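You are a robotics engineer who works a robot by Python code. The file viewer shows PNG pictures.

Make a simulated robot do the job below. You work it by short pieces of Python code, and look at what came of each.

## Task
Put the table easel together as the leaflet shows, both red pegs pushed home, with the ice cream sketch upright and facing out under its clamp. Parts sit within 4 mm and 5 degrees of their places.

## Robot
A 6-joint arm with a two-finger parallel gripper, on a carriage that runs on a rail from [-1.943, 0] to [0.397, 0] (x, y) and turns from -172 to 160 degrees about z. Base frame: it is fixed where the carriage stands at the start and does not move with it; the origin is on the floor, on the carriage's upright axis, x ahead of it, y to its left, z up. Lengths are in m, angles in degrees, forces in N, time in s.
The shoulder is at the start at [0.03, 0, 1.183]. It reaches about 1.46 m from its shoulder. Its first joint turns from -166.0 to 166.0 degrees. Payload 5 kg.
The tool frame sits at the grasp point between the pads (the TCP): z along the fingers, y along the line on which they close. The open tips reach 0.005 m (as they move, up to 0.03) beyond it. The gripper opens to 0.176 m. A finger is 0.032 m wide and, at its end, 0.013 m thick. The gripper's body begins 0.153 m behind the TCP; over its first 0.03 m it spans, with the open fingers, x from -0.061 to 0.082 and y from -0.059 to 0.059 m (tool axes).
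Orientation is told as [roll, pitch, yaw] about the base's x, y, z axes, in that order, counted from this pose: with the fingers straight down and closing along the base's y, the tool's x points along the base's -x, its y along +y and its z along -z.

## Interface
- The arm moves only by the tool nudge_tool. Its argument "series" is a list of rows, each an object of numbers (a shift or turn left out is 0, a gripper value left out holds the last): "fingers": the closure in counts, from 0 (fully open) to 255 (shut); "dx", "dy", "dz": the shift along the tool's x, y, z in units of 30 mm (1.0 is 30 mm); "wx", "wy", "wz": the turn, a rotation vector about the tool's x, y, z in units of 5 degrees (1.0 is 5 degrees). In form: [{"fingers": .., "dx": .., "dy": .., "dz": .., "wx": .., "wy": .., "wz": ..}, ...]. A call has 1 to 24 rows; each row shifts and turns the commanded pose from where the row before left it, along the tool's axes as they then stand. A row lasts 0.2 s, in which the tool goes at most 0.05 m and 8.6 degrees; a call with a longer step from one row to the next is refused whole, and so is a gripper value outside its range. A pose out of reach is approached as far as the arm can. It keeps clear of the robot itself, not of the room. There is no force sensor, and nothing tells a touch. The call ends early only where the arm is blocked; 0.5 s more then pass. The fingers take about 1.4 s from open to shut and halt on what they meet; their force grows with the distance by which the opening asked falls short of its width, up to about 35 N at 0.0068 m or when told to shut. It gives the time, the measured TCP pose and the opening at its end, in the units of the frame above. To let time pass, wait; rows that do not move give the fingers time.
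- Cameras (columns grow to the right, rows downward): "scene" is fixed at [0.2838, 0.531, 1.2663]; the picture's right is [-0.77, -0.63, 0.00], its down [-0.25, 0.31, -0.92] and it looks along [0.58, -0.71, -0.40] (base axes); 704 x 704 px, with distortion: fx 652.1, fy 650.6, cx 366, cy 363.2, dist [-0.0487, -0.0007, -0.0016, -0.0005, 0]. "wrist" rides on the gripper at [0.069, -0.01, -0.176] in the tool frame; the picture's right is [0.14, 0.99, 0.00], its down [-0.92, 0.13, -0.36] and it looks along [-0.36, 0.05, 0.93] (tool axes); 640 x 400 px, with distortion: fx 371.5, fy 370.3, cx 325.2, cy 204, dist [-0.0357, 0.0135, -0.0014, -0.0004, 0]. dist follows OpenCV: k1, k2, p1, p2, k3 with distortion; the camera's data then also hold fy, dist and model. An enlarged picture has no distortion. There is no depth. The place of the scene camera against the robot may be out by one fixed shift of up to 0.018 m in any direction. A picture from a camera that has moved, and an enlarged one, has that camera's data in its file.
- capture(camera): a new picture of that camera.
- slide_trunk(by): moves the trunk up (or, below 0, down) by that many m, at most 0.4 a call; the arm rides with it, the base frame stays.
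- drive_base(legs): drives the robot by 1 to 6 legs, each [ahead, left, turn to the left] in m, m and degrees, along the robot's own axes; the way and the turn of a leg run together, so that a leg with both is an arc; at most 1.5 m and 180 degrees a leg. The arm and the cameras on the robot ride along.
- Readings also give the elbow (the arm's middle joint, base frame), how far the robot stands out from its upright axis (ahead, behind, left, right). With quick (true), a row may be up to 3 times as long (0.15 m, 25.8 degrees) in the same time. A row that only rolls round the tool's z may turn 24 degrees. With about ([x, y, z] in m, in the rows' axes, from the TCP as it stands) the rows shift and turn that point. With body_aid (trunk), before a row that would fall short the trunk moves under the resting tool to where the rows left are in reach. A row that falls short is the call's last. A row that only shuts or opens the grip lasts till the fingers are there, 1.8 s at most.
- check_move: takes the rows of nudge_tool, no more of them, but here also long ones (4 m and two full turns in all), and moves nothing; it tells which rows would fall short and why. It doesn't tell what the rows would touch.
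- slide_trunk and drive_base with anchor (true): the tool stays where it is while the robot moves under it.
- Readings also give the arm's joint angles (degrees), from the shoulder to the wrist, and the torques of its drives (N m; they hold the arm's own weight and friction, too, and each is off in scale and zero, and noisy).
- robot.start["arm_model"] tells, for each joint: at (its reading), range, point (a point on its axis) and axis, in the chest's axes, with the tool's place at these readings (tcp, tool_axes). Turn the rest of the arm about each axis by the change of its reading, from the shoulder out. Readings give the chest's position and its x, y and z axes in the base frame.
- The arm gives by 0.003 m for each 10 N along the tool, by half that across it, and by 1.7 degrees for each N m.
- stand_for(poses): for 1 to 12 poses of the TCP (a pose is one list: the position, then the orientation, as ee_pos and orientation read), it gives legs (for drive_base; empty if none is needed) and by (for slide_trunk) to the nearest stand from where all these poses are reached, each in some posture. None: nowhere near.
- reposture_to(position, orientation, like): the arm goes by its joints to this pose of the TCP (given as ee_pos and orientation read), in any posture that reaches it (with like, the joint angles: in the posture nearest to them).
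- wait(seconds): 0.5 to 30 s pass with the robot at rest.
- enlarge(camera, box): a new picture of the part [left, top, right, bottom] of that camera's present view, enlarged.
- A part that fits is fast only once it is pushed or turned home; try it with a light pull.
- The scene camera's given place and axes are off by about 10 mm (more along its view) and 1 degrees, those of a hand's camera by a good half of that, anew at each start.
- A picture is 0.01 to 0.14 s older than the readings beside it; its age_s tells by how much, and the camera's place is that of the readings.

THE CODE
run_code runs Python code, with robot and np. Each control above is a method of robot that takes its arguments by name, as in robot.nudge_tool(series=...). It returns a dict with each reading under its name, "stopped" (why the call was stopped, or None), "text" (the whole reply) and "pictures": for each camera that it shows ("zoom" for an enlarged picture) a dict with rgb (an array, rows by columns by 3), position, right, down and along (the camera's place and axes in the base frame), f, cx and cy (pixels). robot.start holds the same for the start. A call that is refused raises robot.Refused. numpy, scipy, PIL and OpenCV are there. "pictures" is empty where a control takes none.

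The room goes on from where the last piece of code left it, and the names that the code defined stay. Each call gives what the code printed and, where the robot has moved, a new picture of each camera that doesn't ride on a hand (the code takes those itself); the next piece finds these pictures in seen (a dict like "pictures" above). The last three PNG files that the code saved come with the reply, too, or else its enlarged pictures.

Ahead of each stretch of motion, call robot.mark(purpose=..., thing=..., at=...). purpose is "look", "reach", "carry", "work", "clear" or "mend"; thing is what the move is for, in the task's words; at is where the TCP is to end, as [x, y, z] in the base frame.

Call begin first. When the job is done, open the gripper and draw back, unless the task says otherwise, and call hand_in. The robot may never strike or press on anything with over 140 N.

Request:
begin()

```text
The code runs in /workdir/runs/start0.
time_s: 0.0
ee_pos: [0.5336, -0.3071, 1.1483]
orientation: [0.0, 0.0, 0.0]
grip_width: 0.176
joint angles: [31.4, 17.0, 0.0, 119.5, 0.0, 43.5, -31.4]
joint torques: [1.64, -53.26, 0.37, -12.64, 0.59, -0.64, 0.91]
elbow: [0.2262, -0.1203, 1.7897]
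trunk travel left (down, up): [-0.15, 0.2]
robot x, y, heading: [0.0021, -0.0018, -0.0]
stands out: [0.627, 2.173, 0.355, 0.427]
chest position: [-0.0, 0.0006, 1.1831]
chest axes: [[1.0, 0.0, 0.0], [0.0, 1.0, 0.0], [0.0, 0.0, 1.0]]
at 0 s; pictures: scene
```

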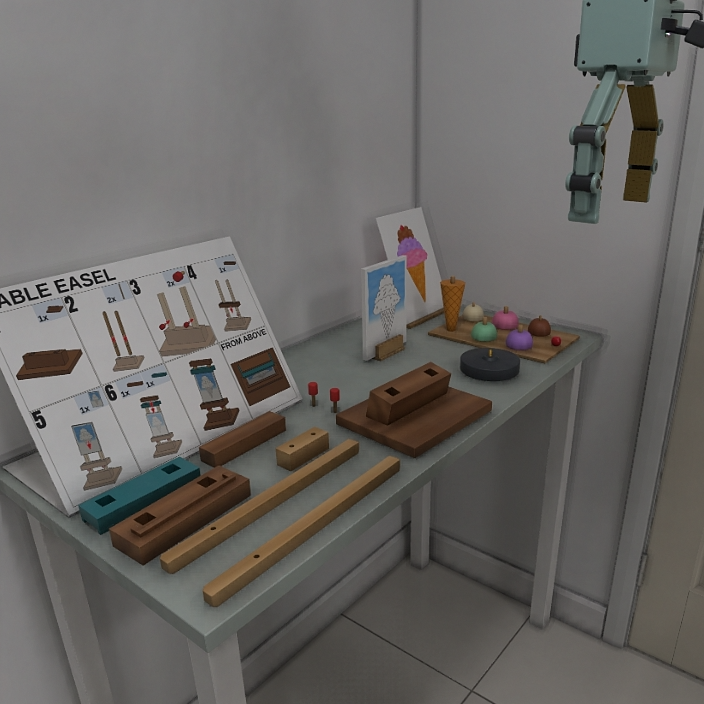

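```python
print(robot.start.keys())
print(robot.start['text'])
print(robot.start['arm_model'])
from PIL import Image
def z(cam,box,name):
    r=robot.enlarge(camera=cam,box=box)
    p=r['pictures']['zoom']
    Image.fromarray(p['rgb']).save(name)
    return p
p=z('scene',[0,225,310,535],'a.png')
print({k:v for k,v in p.items() if k!='rgb'},p['rgb'].shape)
z('scene',[70,380,410,620],'b.png')
z('scene',[290,190,600,470],'c.png')
print({k:v for k,v in robot.start['pictures']['scene'].items() if k!='rgb'})
```

```text
dict_keys(['stopped', 'text', 'time_s', 'ee_pos', 'orientation', 'grip_width', 'joint angles', 'joint torques', 'elbow', 'trunk travel left (down, up)', 'robot x, y, heading', 'stands out', 'chest position', 'chest axes', 'pictures', 'arm_model'])
time_s: 0.0
ee_pos: [0.5336, -0.3071, 1.1483]
orientation: [0.0, 0.0, 0.0]
grip_width: 0.176
joint angles: [31.4, 17.0, 0.0, 119.5, 0.0, 43.5, -31.4]
joint torques: [1.64, -53.26, 0.37, -12.64, 0.59, -0.64, 0.91]
elbow: [0.2262, -0.1203, 1.7897]
trunk travel left (down, up): [-0.15, 0.2]
robot x, y, heading: [0.0021, -0.0018, -0.0]
stands out: [0.627, 2.173, 0.355, 0.427]
chest position: [-0.0, 0.0006, 1.1831]
chest axes: [[1.0, 0.0, 0.0], [0.0, 1.0, 0.0], [0.0, 0.0, 1.0]]
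{'at': [31.4, 16.99, 0.0, 119.51, 0.0, 43.5, -31.4], 'range': [[-164.0, 164.0], [-84.0, 118.0], [0.0, 0.0], [2.0, 147.0], [-164.0, 164.0], [-115.0, 115.0], [-172.0, 172.0]], 'point': [[0.03, 0.0, -0.178], [0.03, 0.0, 0.0], [0.0786, -0.0297, 0.1864], [0.2288, -0.1213, 0.6081], [0.3451, -0.1923, 0.5299], [0.533, -0.307, 0.2979], [0.533, -0.3071, 0.2279]], 'axis': [[0.0, 0.0, -1.0], [0.521, 0.8536, 0.0], [0.0, 0.0, 0.0], [0.521, 0.8536, 0.0], [0.5876, -0.3586, -0.7254], [0.521, 0.8536, 0.0], [0.0, 0.0, -1.0]], 'slides': [False, False, False, False, False, False, False], 'tcp': [0.533, -0.3071, -0.0351], 'tool_axes': [[-1.0, -0.0001, 0.0], [-0.0001, 1.0, 0.0], [0.0, 0.0, -1.0]]}
{'position': array([0.2838, 0.531 , 1.2663]), 'right': array([-0.7728, -0.6347,  0.    ]), 'down': array([-0.2526,  0.3075, -0.9174]), 'along': array([ 0.5823, -0.7089, -0.398 ]), 'f': 1446.6, 'cx': 828.1, 'cy': 312.5, 'age_s': 0.081} (704, 704, 3)
{'position': array([0.2838, 0.531 , 1.2663]), 'right': array([-0.7728, -0.6347,  0.    ]), 'down': array([-0.2526,  0.3075, -0.9174]), 'along': array([ 0.5823, -0.7089, -0.398 ]), 'f': 652.1, 'cx': 366.0, 'cy': 363.2, 'fy': 650.6, 'dist': array([-0.0487, -0.0007, -0.0016, -0.0005,  0.    ]), 'model': 'radial', 'age_s': 0.081}
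at 0 s; pictures: a.png, b.png, c.png
```

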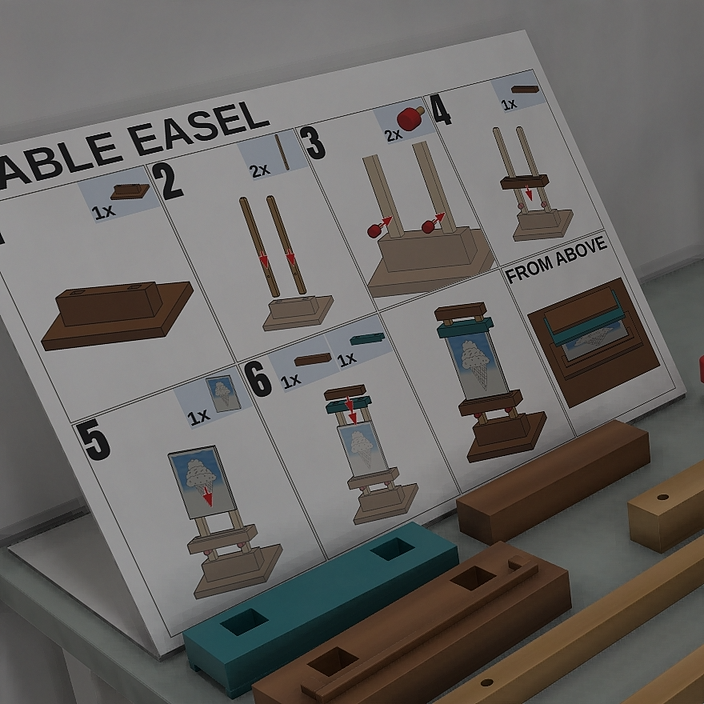

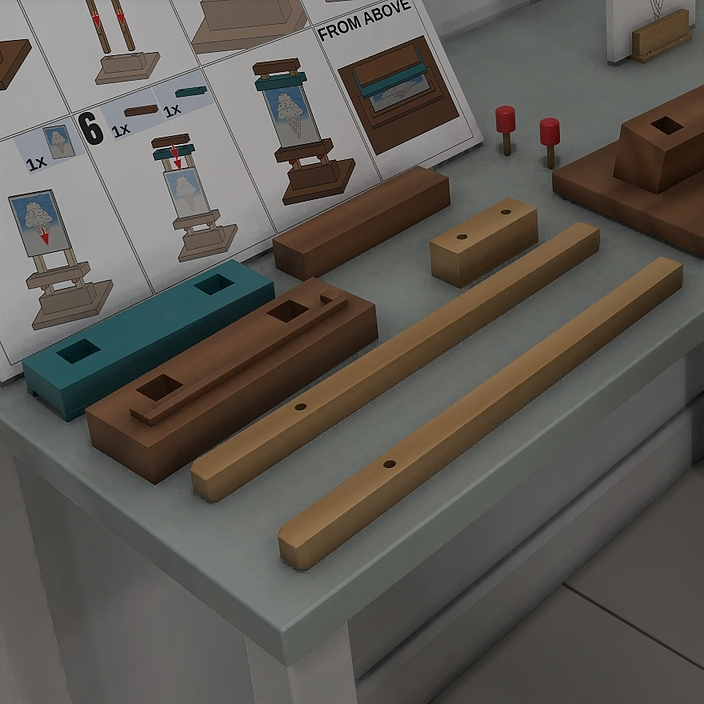

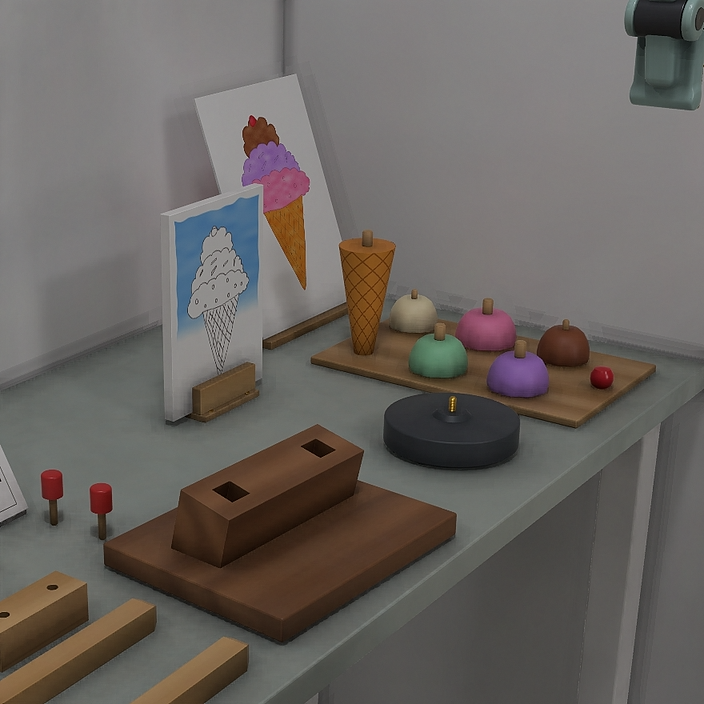

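```python
z('scene',[0,275,160,435],'a.png')
z('scene',[130,240,270,380],'b.png')
z('scene',[170,325,300,455],'c.png')
```

```text
at 0 s; pictures: a.png, b.png, c.png
```

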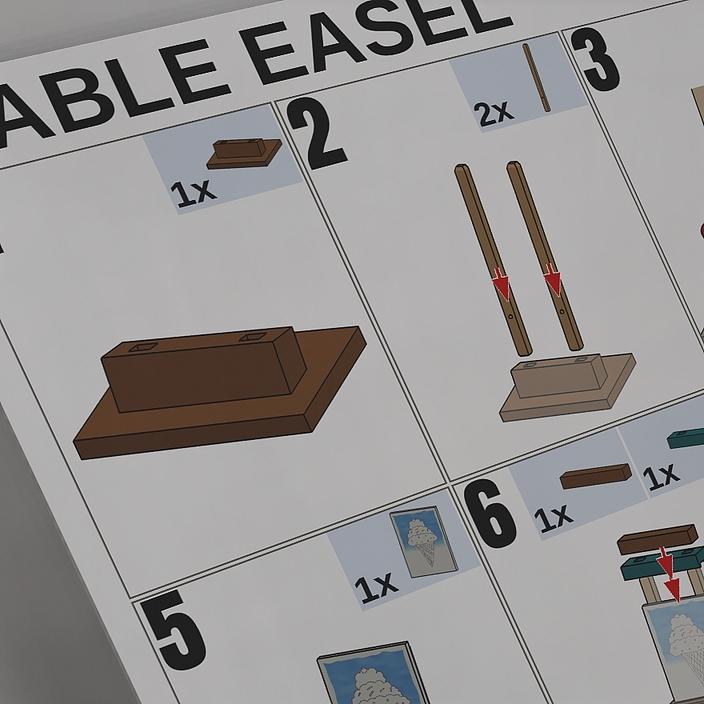

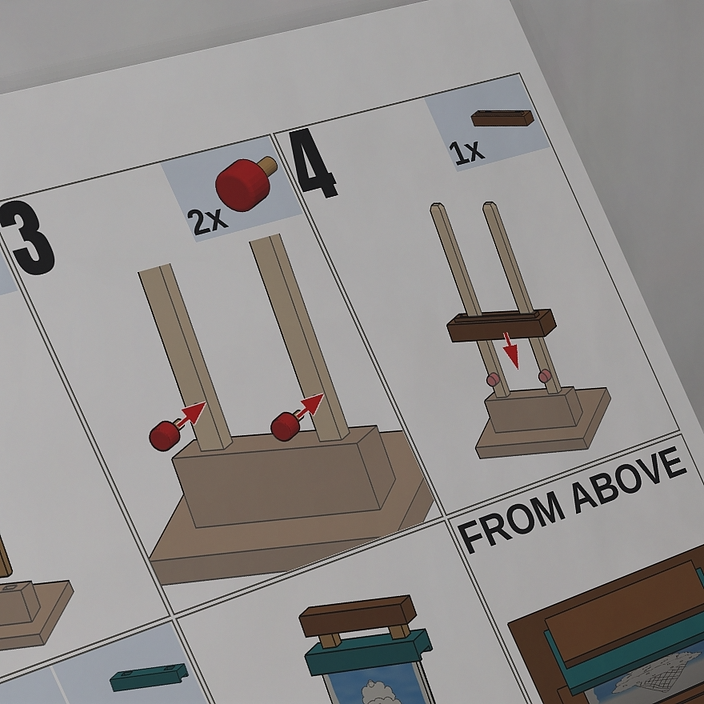

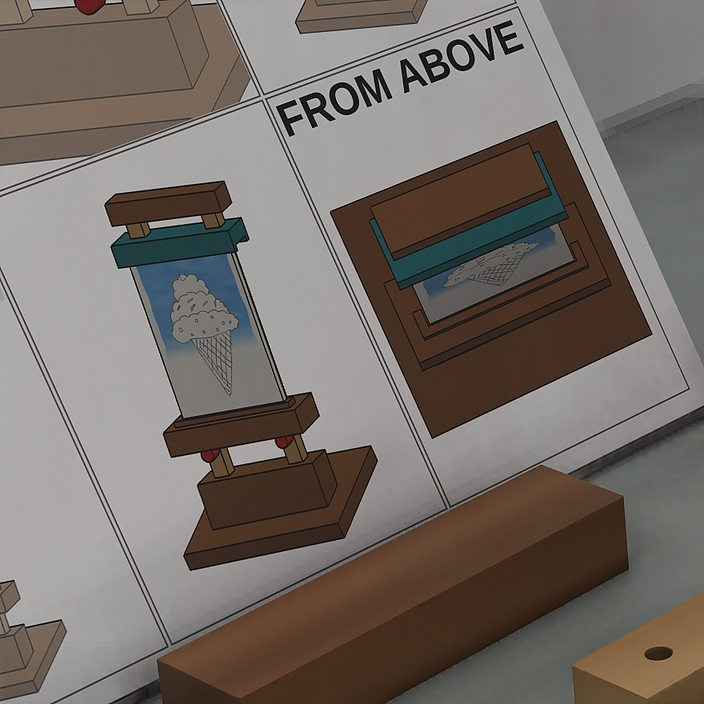

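```python
z('scene',[55,365,200,510],'a.png')
z('scene',[70,430,260,620],'b.png')
z('scene',[260,350,400,490],'c.png')
```

```text
at 0 s; pictures: a.png, b.png, c.png
```

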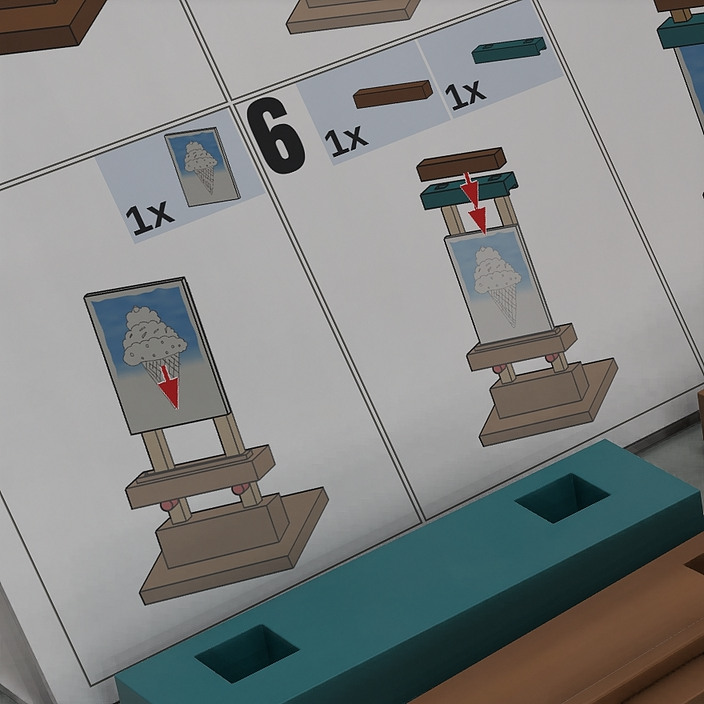

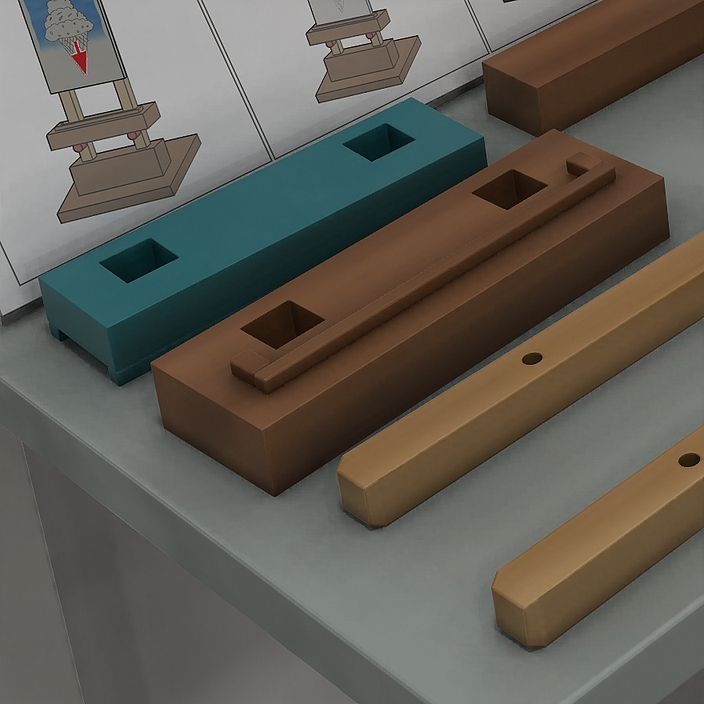

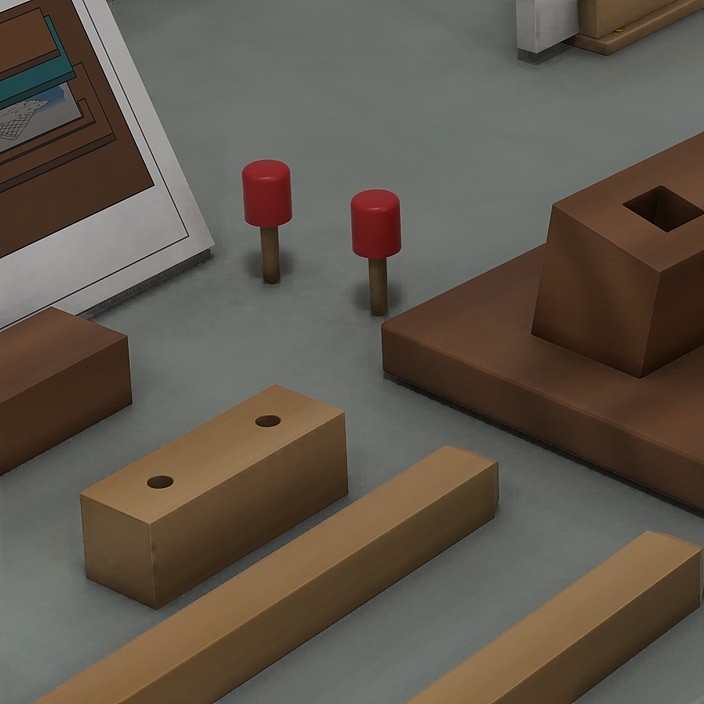

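```python
r=robot.capture(camera='wrist')
p=r['pictures']['wrist']; w0=p
print({k:v for k,v in p.items() if k!='rgb'})
Image.fromarray(p['rgb']).resize((1280,800),Image.LANCZOS).save('a.png')
zb=z('scene',[325,330,505,480],'b.png')
zc=z('scene',[340,245,460,375],'c.png')
```

```text
{'position': array([ 0.4631, -0.3172,  1.3247]), 'right': array([-0.1396,  0.9902, -0.0021]), 'down': array([0.9231, 0.1308, 0.3617]), 'along': array([ 0.3584,  0.0487, -0.9323]), 'f': 371.5, 'cx': 325.2, 'cy': 204.0, 'fy': 370.3, 'dist': array([-0.0357,  0.0135, -0.0014, -0.0004,  0.    ]), 'model': 'radial', 'age_s': 0.043}
at 0 s; pictures: a.png, b.png, c.png
```

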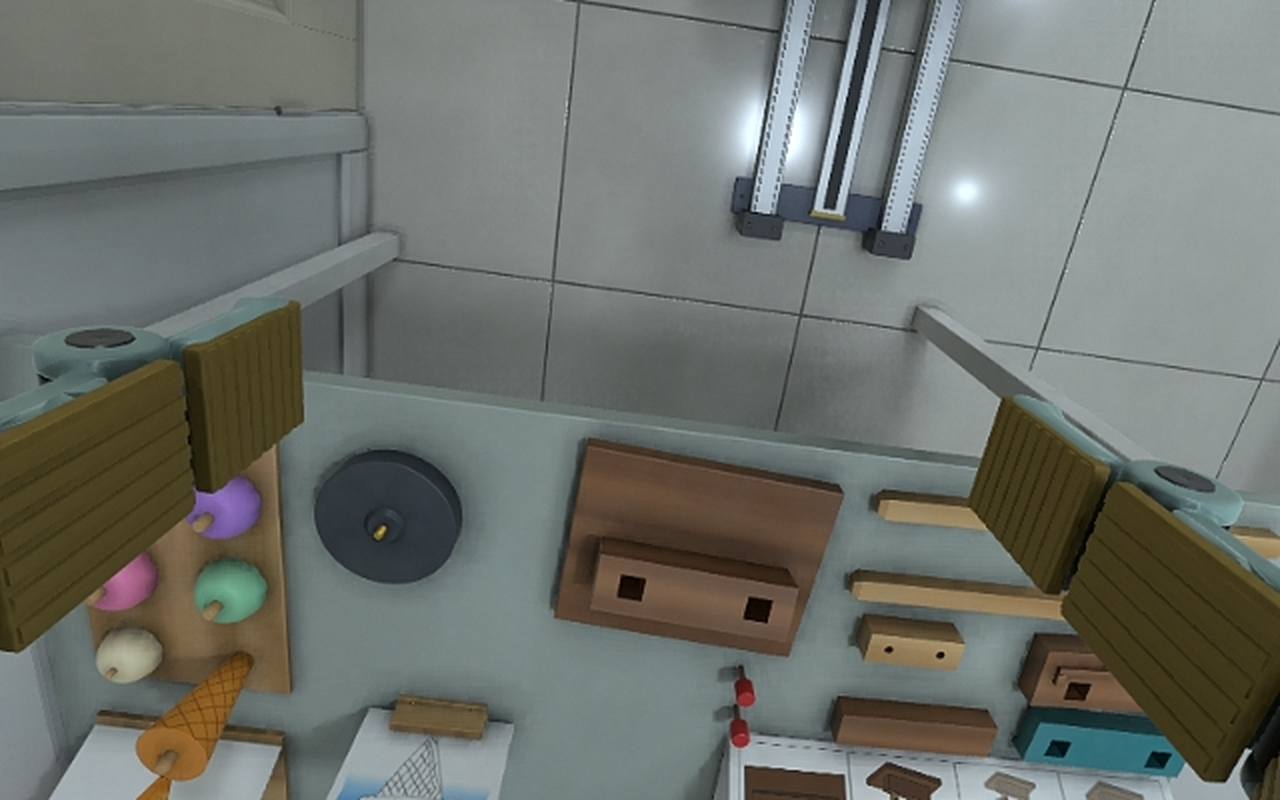

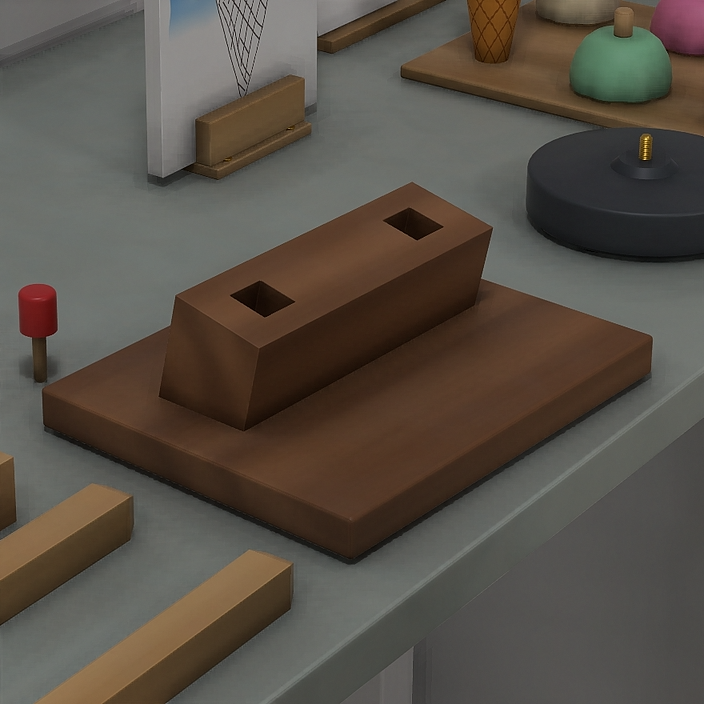

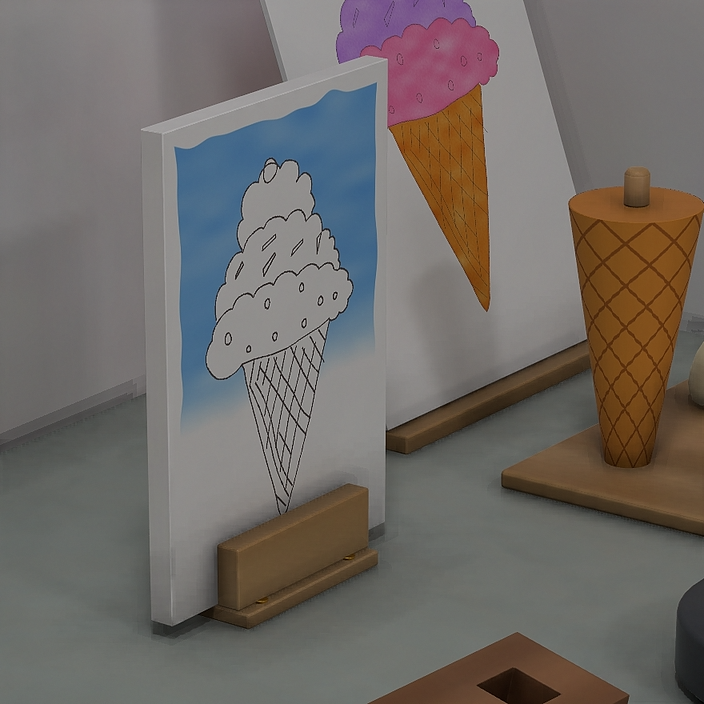

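```python
import cv2, pickle
from scipy.spatial.transform import Rotation as Rot
from scipy.optimize import least_squares
np.set_printoptions(precision=4,suppress=True,linewidth=150)
R0=np.diag([-1.,1,-1])
def ori2R(o): return Rot.from_euler('xyz',o,degrees=True).as_matrix()@R0
def R2ori(R): return Rot.from_matrix(R@R0.T).as_euler('xyz',degrees=True)
PICS={}
state={'r':robot.start}
def Z(cam,box,key,save=None):
    r=robot.enlarge(camera=cam,box=[int(b) for b in box])
    p=dict(r['pictures']['zoom']); p['cam']=cam
    p['ee']=np.array(r.get('ee_pos',state['r']['ee_pos'])); p['ori']=np.array(r.get('orientation',state['r']['orientation']))
    PICS[key]=p
    if save: Image.fromarray(p['rgb']).save(save)
    return p
r=robot.enlarge(camera='wrist',box=[270,210,430,340]); print(r.keys()); print(r['text'])
p=Z('wrist',[270,210,430,340],'w0_base','a.png');print(p['rgb'].shape,p['f'],p['cx'],p['cy'])
p=Z('wrist',[350,280,510,390],'w0_pegs','b.png');print(p['rgb'].shape,p['f'],p['cx'],p['cy'])
p=Z('wrist',[480,290,640,400],'w0_clamp','c.png');print(p['rgb'].shape,p['f'],p['cx'],p['cy'])
```

```text
dict_keys(['stopped', 'text', '3.01 times; it has an f, cx and cy of its own', 'pictures'])
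3.01 times; it has an f, cx and cy of its own
(397, 640, 3) 1119.4 244.1 -18.3
(397, 640, 3) 1297.9 -51.9 -267.2
(397, 640, 3) 1281.8 -506.7 -300.7
at 0 s; pictures: a.png, b.png, c.png
```

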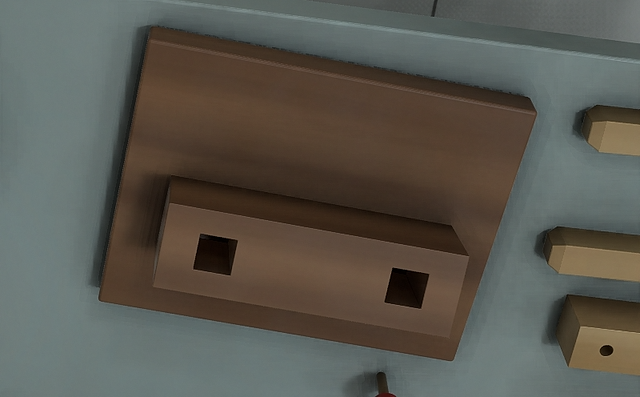

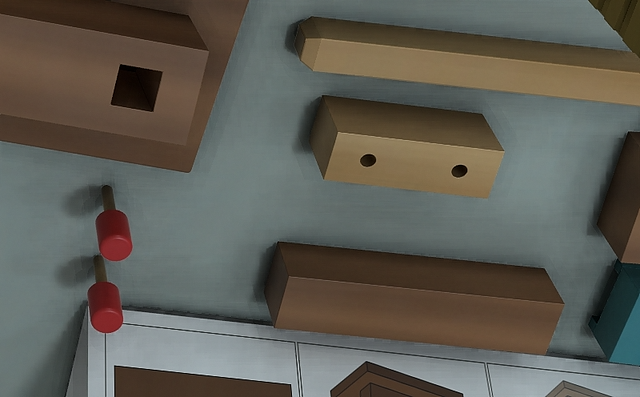

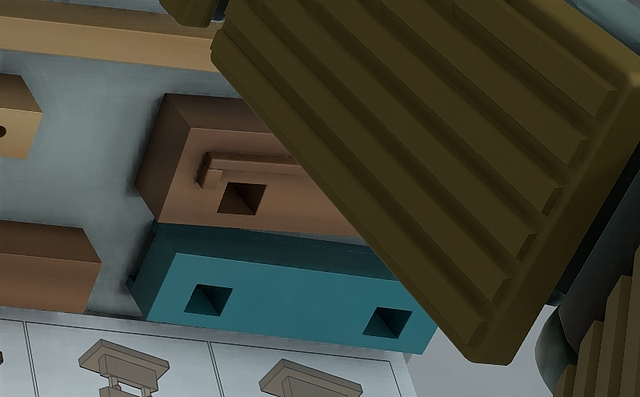

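```python
def Rc(p): return np.array([p['right'],p['down'],p['along']],float).T
def norm_uv(p,uv):
    uv=np.atleast_2d(np.array(uv,float))
    if 'dist' in p and p.get('dist') is not None:
        K=np.array([[p['f'],0,p['cx']],[0,p['fy'],p['cy']],[0,0,1]])
        return cv2.undistortPoints(uv.reshape(-1,1,2),K,np.array(p['dist'],float)).reshape(-1,2)
    return (uv-[p['cx'],p['cy']])/p['f']
def ray(p,uv):
    n=norm_uv(p,uv)[0]; d=Rc(p)@np.array([n[0],n[1],1]); return np.array(p['position'],float),d/np.linalg.norm(d)
def onz(p,uv,zz):
    o,d=ray(p,uv); return o+d*(zz-o[2])/d[2]
def tri(*obs):
    A=np.zeros((3,3));b=np.zeros(3);rs=[]
    for p,uv in obs:
        o,d=ray(p,uv);M=np.eye(3)-np.outer(d,d);A+=M;b+=M@o;rs.append((o,M))
    X=np.linalg.solve(A,b); return X,[round(1000*np.linalg.norm(M@(X-o)),1) for o,M in rs]
sb=Z('scene',[325,330,505,480],'s_base')
sp=Z('scene',[260,350,400,490],'s_pegs')
sl=Z('scene',[70,430,260,620],'s_ledge')
wb=PICS['w0_base'];wp=PICS['w0_pegs'];wc=PICS['w0_clamp']
pairs={'plate near +y':((351,521),(536,113)),'plate near -y':((652,337),(148,41)),'plate far +y':((43,386),(453,360)),
'blk top near +y':((260,348),(469,256)),'blk top near -y':((493,228),(168,203)),'blk top far +y':((176,296),(450,338)),'blk top far -y':((413,182),(154,287)),
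'blk bot near +y':((245,430),(452,225)),'blk bot near -y':((476,305),(171,176)),
'h1 n+':((264,317),(429,274)),'h1 f-':((259,281),(385,303)),'h2 n+':((417,240),(238,240)),'h2 f-':((409,207),(193,269))}
for k,(a,b) in pairs.items(): print(k,*tri((sb,a),(wb,b)))
pairs={'peg1 top':((376,201),(116,247)),'peg1 bot':((378,312),(107,189)),'peg2 top':((266,170),(107,320)),'peg2 bot':((271,280),(98,259)),
'holder h1':((268,421),(368,160)),'holder h2':((160,482),(459,171)),'cap n-':((127,336),(289,276))}
for k,(a,b) in pairs.items(): print(k,*tri((sp,a),(wp,b)))
```

```text
plate near +y [ 0.7263 -0.1222  0.7918] [np.float64(5.3), np.float64(5.3)]
plate near -y [ 0.7194 -0.3329  0.7844] [np.float64(7.7), np.float64(7.7)]
plate far +y [ 0.8893 -0.1336  0.7899] [np.float64(0.8), np.float64(0.8)]
blk top near +y [ 0.7932 -0.1518  0.8293] [np.float64(2.9), np.float64(2.9)]
blk top near -y [ 0.7898 -0.3119  0.8226] [np.float64(4.8), np.float64(4.8)]
blk top far +y [ 0.8377 -0.1544  0.8376] [np.float64(1.1), np.float64(1.1)]
blk top far -y [ 0.834  -0.3138  0.8321] [np.float64(3.0), np.float64(3.0)]
blk bot near +y [ 0.8    -0.1528  0.7911] [np.float64(3.3), np.float64(3.3)]
blk bot near -y [ 0.7962 -0.312   0.7847] [np.float64(4.6), np.float64(4.6)]
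h1 n+ [ 0.806 -0.171  0.831] [np.float64(2.8), np.float64(2.8)]
h1 f- [ 0.8247 -0.1914  0.8335] [np.float64(2.1), np.float64(2.1)]
h2 n+ [ 0.8031 -0.2731  0.8274] [np.float64(4.0), np.float64(4.0)]
h2 f- [ 0.8222 -0.2945  0.8298] [np.float64(3.6), np.float64(3.6)]
peg1 top [ 0.9238 -0.168   0.8088] [np.float64(0.6), np.float64(0.6)]
peg1 bot [ 0.9233 -0.168   0.7681] [np.float64(0.1), np.float64(0.1)]
peg2 top [ 0.97   -0.1641  0.8085] [np.float64(1.9), np.float64(1.9)]
peg2 bot [ 0.9695 -0.1645  0.7674] [np.float64(1.3), np.float64(1.3)]
holder h1 [ 0.8605 -0.0519  0.801 ] [np.float64(0.2), np.float64(0.2)]
holder h2 [ 0.8588 -0.0066  0.8026] [np.float64(0.2), np.float64(0.2)]
cap n- [ 0.9409 -0.0716  0.7947] [np.float64(1.8), np.float64(1.8)]
at 0 s; pictures: 018_zoom.png, 019_zoom.png, 020_zoom.png
```

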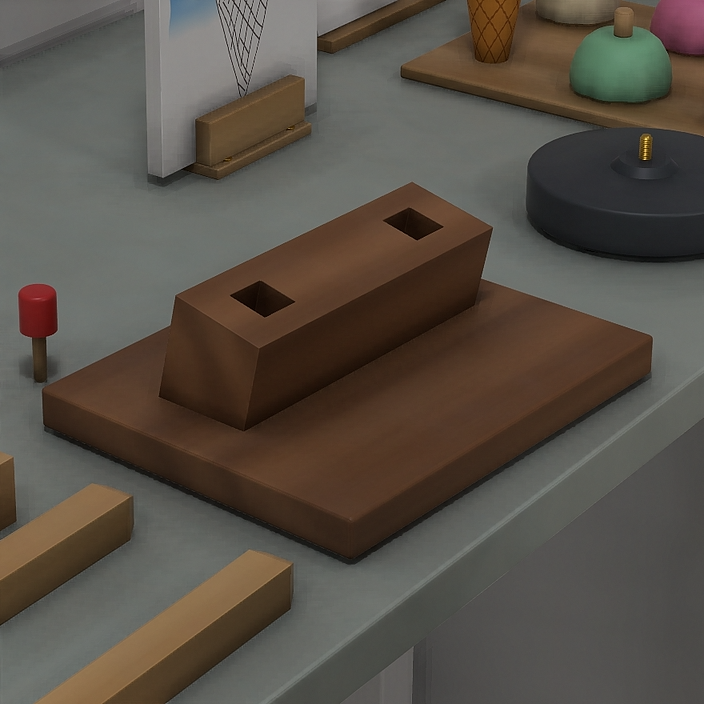

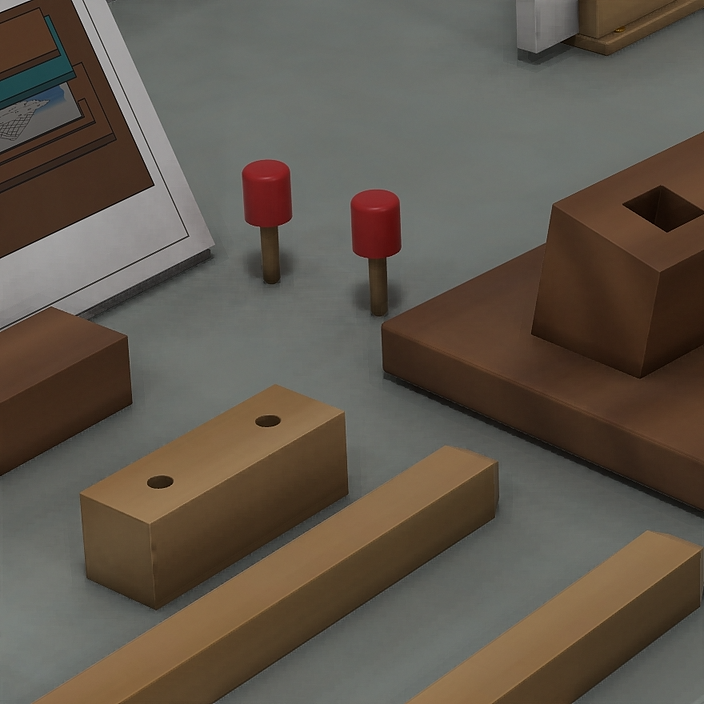

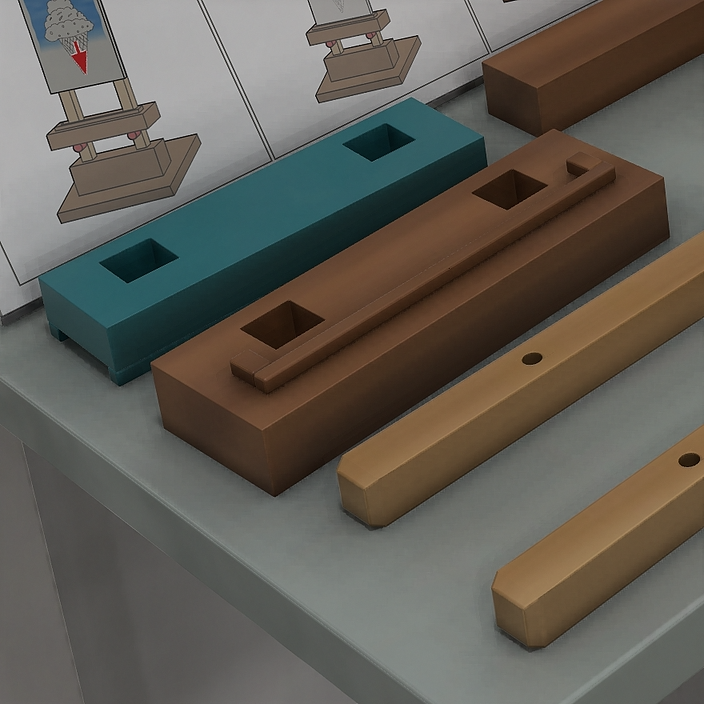

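```python
p=Z('scene',[540,60,704,240],'s_grip','a.png')
p=Z('scene',[190,420,410,620],'s_masts','b.png')
p=Z('scene',[170,395,300,505],'s_cap','c.png')
p=Z('scene',[340,245,460,375],'s_canvas')
PICS['s0']=dict(robot.start['pictures']['scene'],cam='scene')
PICS['w0']=dict(w0,cam='wrist',ee=np.array(robot.start['ee_pos']),ori=np.array(robot.start['orientation']))
s0=PICS['s0']
zt=0.769
for k,uv in {'table near+y corner':(208,638),'table near -y corner':(605,336),'table far +y':(0,468),'far corner':(418,308),'leaflet bl':(71,514),'leaflet br':(302,400),'disc':(490,370),'cone':(452,330),'canvas l':(366,361),'canvas r':(406,344)}.items():
    print(k,onz(s0,uv,zt))
print(robot.start['ee_pos'],robot.start['orientation'])
```

```text
table near+y corner [0.7011 0.266  0.769 ]
table near -y corner [ 0.7092 -0.7913  0.769 ]
table far +y [1.1735 0.2629 0.769 ]
far corner [ 1.1258 -0.6894  0.769 ]
leaflet bl [0.9943 0.251  0.769 ]
leaflet br [ 0.9955 -0.1644  0.769 ]
disc [ 0.8113 -0.4774  0.769 ]
cone [ 0.9822 -0.6138  0.769 ]
canvas l [ 1.0182 -0.363   0.769 ]
canvas r [ 1.0109 -0.4838  0.769 ]
[0.5336, -0.3071, 1.1483] [0.0, 0.0, 0.0]
at 0 s; pictures: a.png, b.png, c.png
```

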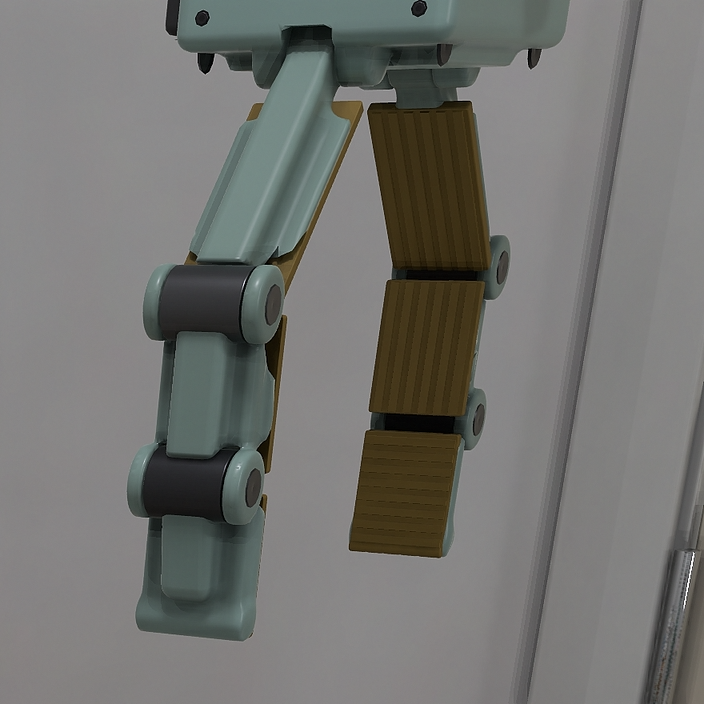

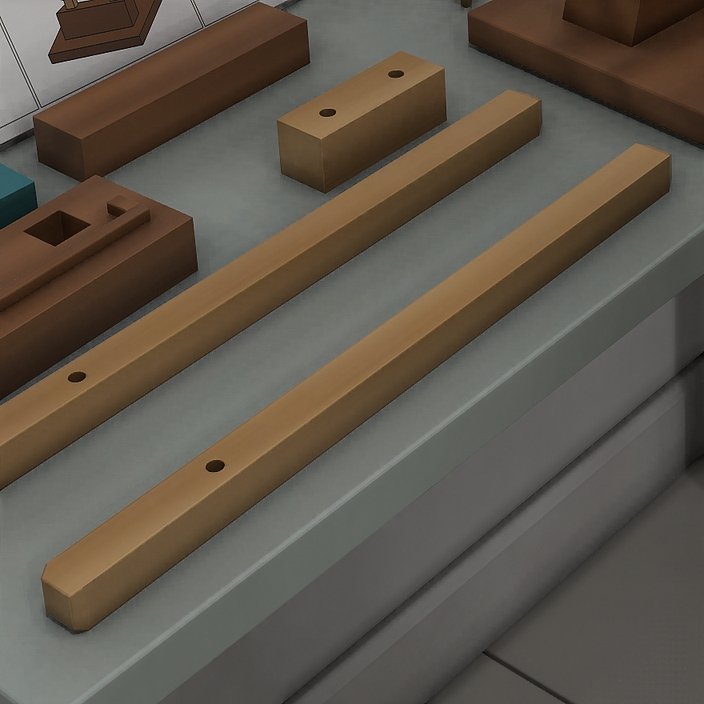

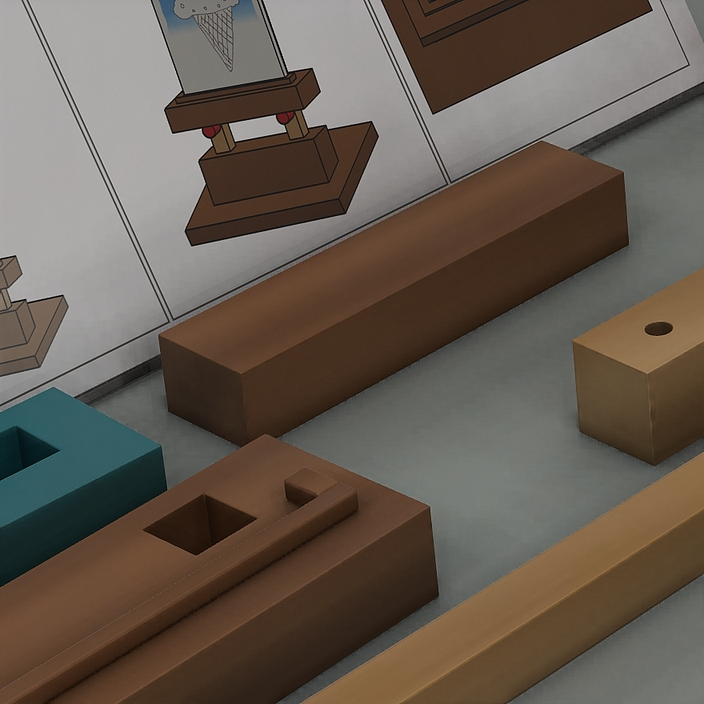

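```python
import time
sm=PICS['s_masts'];sc=PICS['s_cap'];scv=PICS['s_canvas']
def show(name,pts,p,zz):
    print(name,[np.round(onz(p,uv,zz),4).tolist() for uv in pts])
zt=0.769
show('ledge bot',[(163,426),(276,496),(670,236)],sl,zt)
show('ledge top',[(151,364),(267,432),(664,177),(558,128)],sl,zt+0.03)
show('ledge holes',[(240,329),(276,349),(324,319),(289,300),(471,190),(506,209),(548,184),(513,168)],sl,zt+0.03)
show('clamp top',[(39,278),(107,328),(486,138),(416,97)],sl,zt+0.026)
show('clamp holes',[(99,263),(127,282),(179,257),(150,238),(342,145),(371,161),(417,140),(387,123)],sl,zt+0.026)
show('clamp bot',[(51,335),(121,386)],sl,zt)
show('cap top',[(159,335),(242,374),(624,172),(541,141)],sc,zt+0.026)
show('cap bot',[(168,411),(629,244)],sc,zt)
show('mast1 top',[(47,566),(78,588),(671,156),(636,144),(215,466)],sm,zt+0.02)
show('mast2 top',[(541,101),(506,90),(77,377)],sm,zt+0.02)
show('mast2 top',[(343,455),(378,481),(532,358)],sl,zt+0.02)
```

```text
ledge bot [[0.8982, 0.2505, 0.769], [0.8413, 0.2462, 0.769], [0.8517, 0.077, 0.769]]
ledge top [[0.8911, 0.2538, 0.799], [0.8345, 0.249, 0.799], [0.8463, 0.0817, 0.799], [0.9008, 0.0851, 0.799]]
ledge holes [[0.8852, 0.2261, 0.799], [0.8673, 0.2246, 0.799], [0.8689, 0.206, 0.799], [0.8864, 0.2073, 0.799], [0.8925, 0.1303, 0.799], [0.8736, 0.1298, 0.799], [0.8746, 0.1107, 0.799], [0.8923, 0.1121, 0.799]]
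clamp top [[0.9667, 0.2507, 0.795], [0.9241, 0.2505, 0.795], [0.9211, 0.1024, 0.795], [0.9648, 0.1015, 0.795]]
clamp holes [[0.9591, 0.2335, 0.795], [0.9419, 0.2332, 0.795], [0.9413, 0.2145, 0.795], [0.959, 0.2148, 0.795], [0.958, 0.1388, 0.795], [0.9409, 0.1383, 0.795], [0.9396, 0.1193, 0.795], [0.9579, 0.1194, 0.795]]
clamp bot [[0.9706, 0.2492, 0.769], [0.9272, 0.2484, 0.769]]
cap top [[0.9663, 0.0697, 0.795], [0.9341, 0.0682, 0.795], [0.9374, -0.0702, 0.795], [0.9697, -0.0682, 0.795]]
cap bot [[0.9703, 0.067, 0.769], [0.9407, -0.0735, 0.769]]
mast1 top [[0.7419, 0.236, 0.789], [0.7263, 0.2358, 0.789], [0.7342, -0.0909, 0.789], [0.7519, -0.0891, 0.789], [0.7362, 0.1691, 0.789]]
mast2 top [[0.8077, -0.091, 0.789], [0.8265, -0.0884, 0.789], [0.8117, 0.1685, 0.789]]
mast2 top [[0.8191, 0.2344, 0.789], [0.801, 0.2346, 0.789], [0.8121, 0.1684, 0.789]]
at 0 s; pictures: none, as the robot has not moved
```

```python
lib='''
import numpy as np
from scipy.spatial.transform import Rotation as Rot
def rv(v): return Rot.from_rotvec(np.array(v,float)).as_matrix()
def Rx(a): return rv([np.radians(a),0,0])
def Ry(a): return rv([0,np.radians(a),0])
def Rz(a): return rv([0,0,np.radians(a)])
def logR(R): return Rot.from_matrix(R).as_rotvec()
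def unit(v): v=np.array(v,float); return v/np.linalg.norm(v)
def frame(zax,xax):
    z=unit(zax); x=np.array(xax,float); x=unit(x-z*(x@z)); return np.array([x,np.cross(z,x),z]).T
def slerp(A,B,t): return A@rv(logR(A.T@B)*t)
'''
exec(lib)
AM=robot.start['arm_model']
JI=[0,1,3,4,5,6]
def fk(q,chest=np.array([0,0,1.183]),allpts=False):
    R=np.eye(3);t=np.zeros(3);pts=[]
    for i in range(7):
        if i==2: continue
        a=np.array(AM['axis'][i]);a=a/np.linalg.norm(a);p=np.array(AM['point'][i])
        pts.append(R@p+t+chest)
        Ri=rv(a*np.radians(q[i]-AM['at'][i])); ti=p-Ri@p
        t=R@ti+t; R=R@Ri
    P=R@np.array(AM['tcp'])+t+chest; Rt=R@np.array(AM['tool_axes']).T
    return (P,Rt,pts) if allpts else (P,Rt)
def ik(P,R,q0,chest=np.array([0,0,1.183])):
    def f(x):
        q=np.zeros(7);q[JI]=x;p,r=fk(q,chest);return np.r_[p-P,0.3*logR(r@R.T)]
    s=least_squares(f,np.array(q0,float)[JI],x_scale=30); q=np.zeros(7);q[JI]=s.x; return q,np.linalg.norm(s.fun)
CMD={'P':np.array([0.533,-0.3071,1.148]),'R':R0.copy(),'f':0}
def w2c(w): return float(np.clip(255*(1-w/0.176),0,255))
def plan(wps,v=0.2,w=40,acc=2,start=None):
    """wps: list of dict(P,R,[r blend m],[v],[f]); returns list of (P,R,f)"""
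    P0,Ra,f0=(CMD['P'],CMD['R'],CMD['f']) if start is None else start
    nodes=[(np.array(P0,float),Ra,f0,0,v)]
    for k in wps:
        nodes.append((np.array(k.get('P',nodes[-1][0]),float),k.get('R',nodes[-1][1]),k.get('f',nodes[-1][2]),k.get('r',0.03),k.get('v',v)))
    def lerp(a,b,t): return (a[0]+(b[0]-a[0])*t,slerp(a[1],b[1],t),a[2]+(b[2]-a[2])*t)
    def L(a,b): return max(np.linalg.norm(a[0]-b[0]),np.linalg.norm(logR(a[1].T@b[1]))*0.1,1e-9)
    n=len(nodes); dense=[nodes[0][:3]+(nodes[1][4],)]
    for i in range(n-1):
        a,b=nodes[i],nodes[i+1]; l=L(a,b)
        t0=0 if i==0 else min(a[3]/l,0.5); t1=1 if i==n-2 else 1-min(b[3]/l,0.5)
        for t in np.linspace(t0,t1,40)[1:]: dense.append(lerp(a,b,t)+(b[4],))
        if i<n-2:
            c=nodes[i+2]; e=lerp(b,c,min(b[3]/L(b,c),0.5)); s=lerp(a,b,t1)
            for t in np.linspace(0,1,30)[1:]: dense.append(lerp(lerp(s,b,t),lerp(b,e,t),t)+(b[4]+(c[4]-b[4])*t,))
    T=[0]
    for a,b in zip(dense[:-1],dense[1:]):
        T.append(T[-1]+max(np.linalg.norm(a[0]-b[0])/b[3],np.degrees(np.linalg.norm(logR(a[1].T@b[1])))/w,1e-9))
    T=np.array(T); tot=T[-1]/0.2
    N=1
    while True:
        wt=np.array([min(1,(i+1)/(acc+1),(N-i)/(acc+1)) for i in range(N)])
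        if wt.sum()>=tot: break
        N+=1
    ts=np.cumsum(wt)/wt.sum()*T[-1]; out=[]
    for t in ts:
        j=min(max(np.searchsorted(T,t),1),len(T)-1); u=np.clip((t-T[j-1])/(T[j]-T[j-1]),0,1)
        out.append(lerp(dense[j-1],dense[j],u))
    out[-1]=nodes[-1][:3]
    return out
def rows_of(poses,start=None):
    P,R=(CMD['P'],CMD['R']) if start is None else start[:2]; rows=[]
    for p,r,f in poses:
        d=R.T@(p-P)/0.03; w=np.degrees(logR(R.T@r))/5
        rows.append(dict(fingers=float(f),dx=float(d[0]),dy=float(d[1]),dz=float(d[2]),wx=float(w[0]),wy=float(w[1]),wz=float(w[2]))); P,R=p,r
    return rows
LOG=[]
def meas():
    r=state['r']; return np.array(r['ee_pos']),ori2R(r['orientation'])
def report():
    r=state['r'];P,R=meas()
    print('t',r['time_s'],'ee',P,'ori',r['orientation'],'grip',r['grip_width'],'stopped',r['stopped'])
    print('  meas-cmd mm',np.round(1000*(P-CMD['P']),1),'deg',np.round(np.degrees(logR(R@CMD['R'].T)),2),'q',r['joint angles'],'tau',r['joint torques'],'chest',r['chest position'])
def run(poses,quiet=False):
    nch=int(np.ceil(len(poses)/24)); sz=int(np.ceil(len(poses)/nch))
    for i in range(0,len(poses),sz):
        ch=poses[i:i+sz]; r=robot.nudge_tool(series=rows_of(ch)); state['r']=r
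        CMD['P'],CMD['R'],CMD['f']=ch[-1]
        LOG.append((r['time_s'],CMD['P'].copy(),CMD['R'].copy(),CMD['f'],{k:v for k,v in r.items() if k!='pictures'}))
        if r['stopped']:
            print('STOPPED',r['text']); break
    if not quiet: report()
    return r
def go(wps,**k): return run(plan(wps,**k))
def grip(f): return run([(CMD['P'],CMD['R'],f)])
def simq(poses,q=None):
    q=np.array(state['r']['joint angles'] if q is None else q); Q=[]
    for p,r,f in poses:
        q,e=ik(p,r,q); Q.append(q)
    Q=np.array(Q); print(len(poses),'rows; end q',np.round(Q[-1]),'min',np.round(Q.min(0)),'max',np.round(Q.max(0)),'max step',np.round(np.abs(np.diff(Q,axis=0)).max(0)) if len(Q)>1 else '')
    return Q
# try out the chain of poses
q=robot.start['joint angles']
Rb=Ry(-10)@Rz(90)@R0
print(Rb)
ps=plan([dict(P=[0.79,-0.232,0.97],R=Rb,f=w2c(0.085))]);Q=simq(ps)
Rb2=Rz(-180)@Rb
ps2=plan([dict(P=[0.8,-0.25,0.92],R=Rz(-90)@Rb),dict(P=[0.8,-0.27,0.9],R=Rb2)],start=ps[-1]);Q=simq(ps2,Q[-1])
Rm=frame([0,np.sin(np.radians(35)),-np.cos(np.radians(35))],[0,1,0])
ps3=plan([dict(P=[0.74,0.07,0.8],R=Rm)],start=ps2[-1]);Q=simq(ps3,Q[-1])
Ri=frame([np.cos(np.radians(45)),0,-np.sin(np.radians(45))],[0,0,-1])
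ps4=plan([dict(P=[0.8,-0.32,1.0],R=Ri)],start=ps3[-1]);Q=simq(ps4,Q[-1])
Rp=frame([np.cos(np.radians(10)),0,-np.sin(np.radians(10))],[0,0,-1])
ps5=plan([dict(P=[0.74,-0.32,0.87],R=Rp)],start=ps4[-1]);Q=simq(ps5,Q[-1]); print(fk(Q[-1],allpts=True)[2])
print(robot.check_move(series=rows_of(ps))['text'])
```

```text
[[-0.     -0.9848  0.1736]
 [-1.      0.      0.    ]
 [-0.     -0.1736 -0.9848]]
14 rows; end q [  18.   39.    0.  108.    8.   25. -115.] min [  18.   18.    0.  108.   -1.   25. -115.] max [ 31.  39.   0. 119.   8.  43. -33.] max step [2. 2. 0. 2. 2. 2. 8.]
25 rows; end q [18. 51.  0. 89. -4. 50. 75.] min [  14.   39.    0.   89.  -18.   23. -111.] max [ 18.  51.   0. 108.   6.  50.  75.] max step [ 1.  1.  0.  1.  4.  2. 12.]
11 rows; end q [ 10.  55.   0. 110.  62.  40.  23.] min [10. 50.  0. 90. -2. 38. 23.] max [ 18.  55.   0. 110.  62.  49.  74.] max step [1. 1. 0. 3. 9. 2. 8.]
17 rows; end q [  31.   38.    0.  124.  134.   31. -162.] min [  10.   37.    0.  110.   49.   11. -162.] max [ 31.  54.   0. 124. 136.  39.  22.] max step [ 3.  2.  0.  1. 23.  5. 30.]
7 rows; end q [  40.   68.    0.  132.  141.   96. -193.] min [  32.   39.    0.  126.  138.   35. -193.] max [  40.   68.    0.  134.  145.   96. -166.] max step [ 2.  7.  0.  3.  4. 14.  7.]
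[array([0.03 , 0.   , 1.005]), array([0.03 , 0.   , 1.183]), array([ 0.5046, -0.3977,  1.3847]), array([ 0.497 , -0.3913,  1.2279]), array([ 0.4121, -0.3201,  0.9279]), array([ 0.481 , -0.32  ,  0.9157])]
every row is in reach
at 0 s; pictures: scene
```

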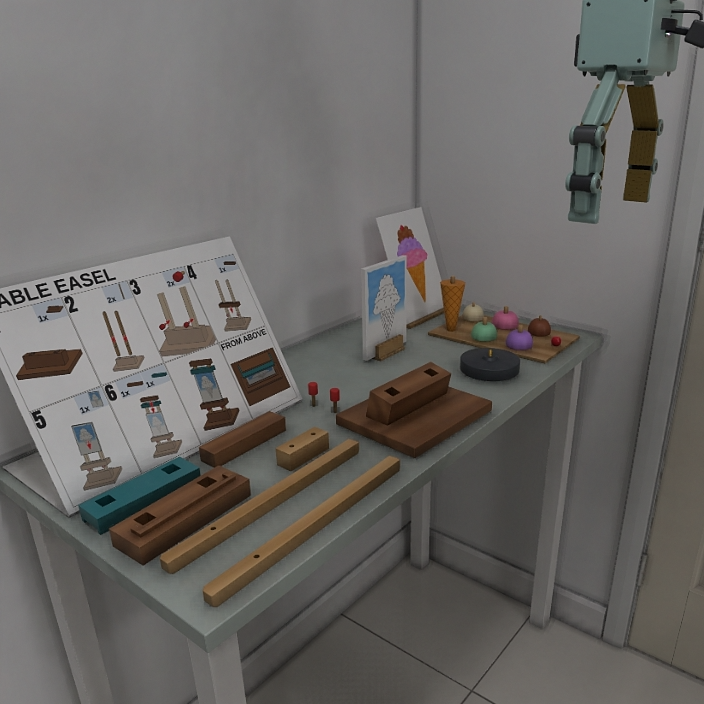

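```python
def W(key,save=None,scale=2):
    r=robot.capture(camera='wrist'); p=dict(r['pictures']['wrist']); p['cam']='wrist'
    p['ee']=np.array(state['r']['ee_pos']);p['ori']=np.array(state['r']['orientation']); PICS[key]=p
    if save: Image.fromarray(p['rgb']).resize((640*scale,400*scale),Image.LANCZOS).save(save)
    return p
robot.mark(purpose='reach',thing='easel base',at=[0.815,-0.232,0.835])
Rb=Rz(-1.5)@Ry(-10)@Rz(90)@R0
nb=-Rb[:,2]
r=go([dict(P=np.array([0.815,-0.232,0.83])+nb*0.17,R=Rb,f=w2c(0.085))])
p=W('w1','a.png')
P,R=meas(); print(R.T@(p['position']-P), R.T@Rc(p))
print(R0.T@(w0['position']-np.array(robot.start['ee_pos'])), R0.T@Rc(w0))
Z('scene',[330,60,600,330],'s1_grip','b.png');
```

```text
t 3.3 ee [ 0.7844 -0.2321  0.997 ] ori [-9.5, 0.1, 88.5] grip 0.0852 stopped None
  meas-cmd mm [-1.1 -0.9 -0.4] deg [-0.09  0.5  -0.  ] q [18.3, 36.5, 0.0, 107.3, 5.8, 27.1, -111.8] tau [3.08, -77.03, 1.02, -12.37, 0.74, -1.07, 0.85] chest [-0.0001, 0.0005, 1.1831]
[ 0.0682 -0.0089 -0.1766] [[ 0.1379 -0.9233 -0.3584]
 [ 0.9905  0.1289  0.049 ]
 [ 0.001  -0.3617  0.9323]]
[ 0.0705 -0.0101 -0.1764] [[ 0.1396 -0.9231 -0.3584]
 [ 0.9902  0.1308  0.0487]
 [ 0.0021 -0.3617  0.9323]]
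at 3 s; pictures: scene, a.png, b.png
```

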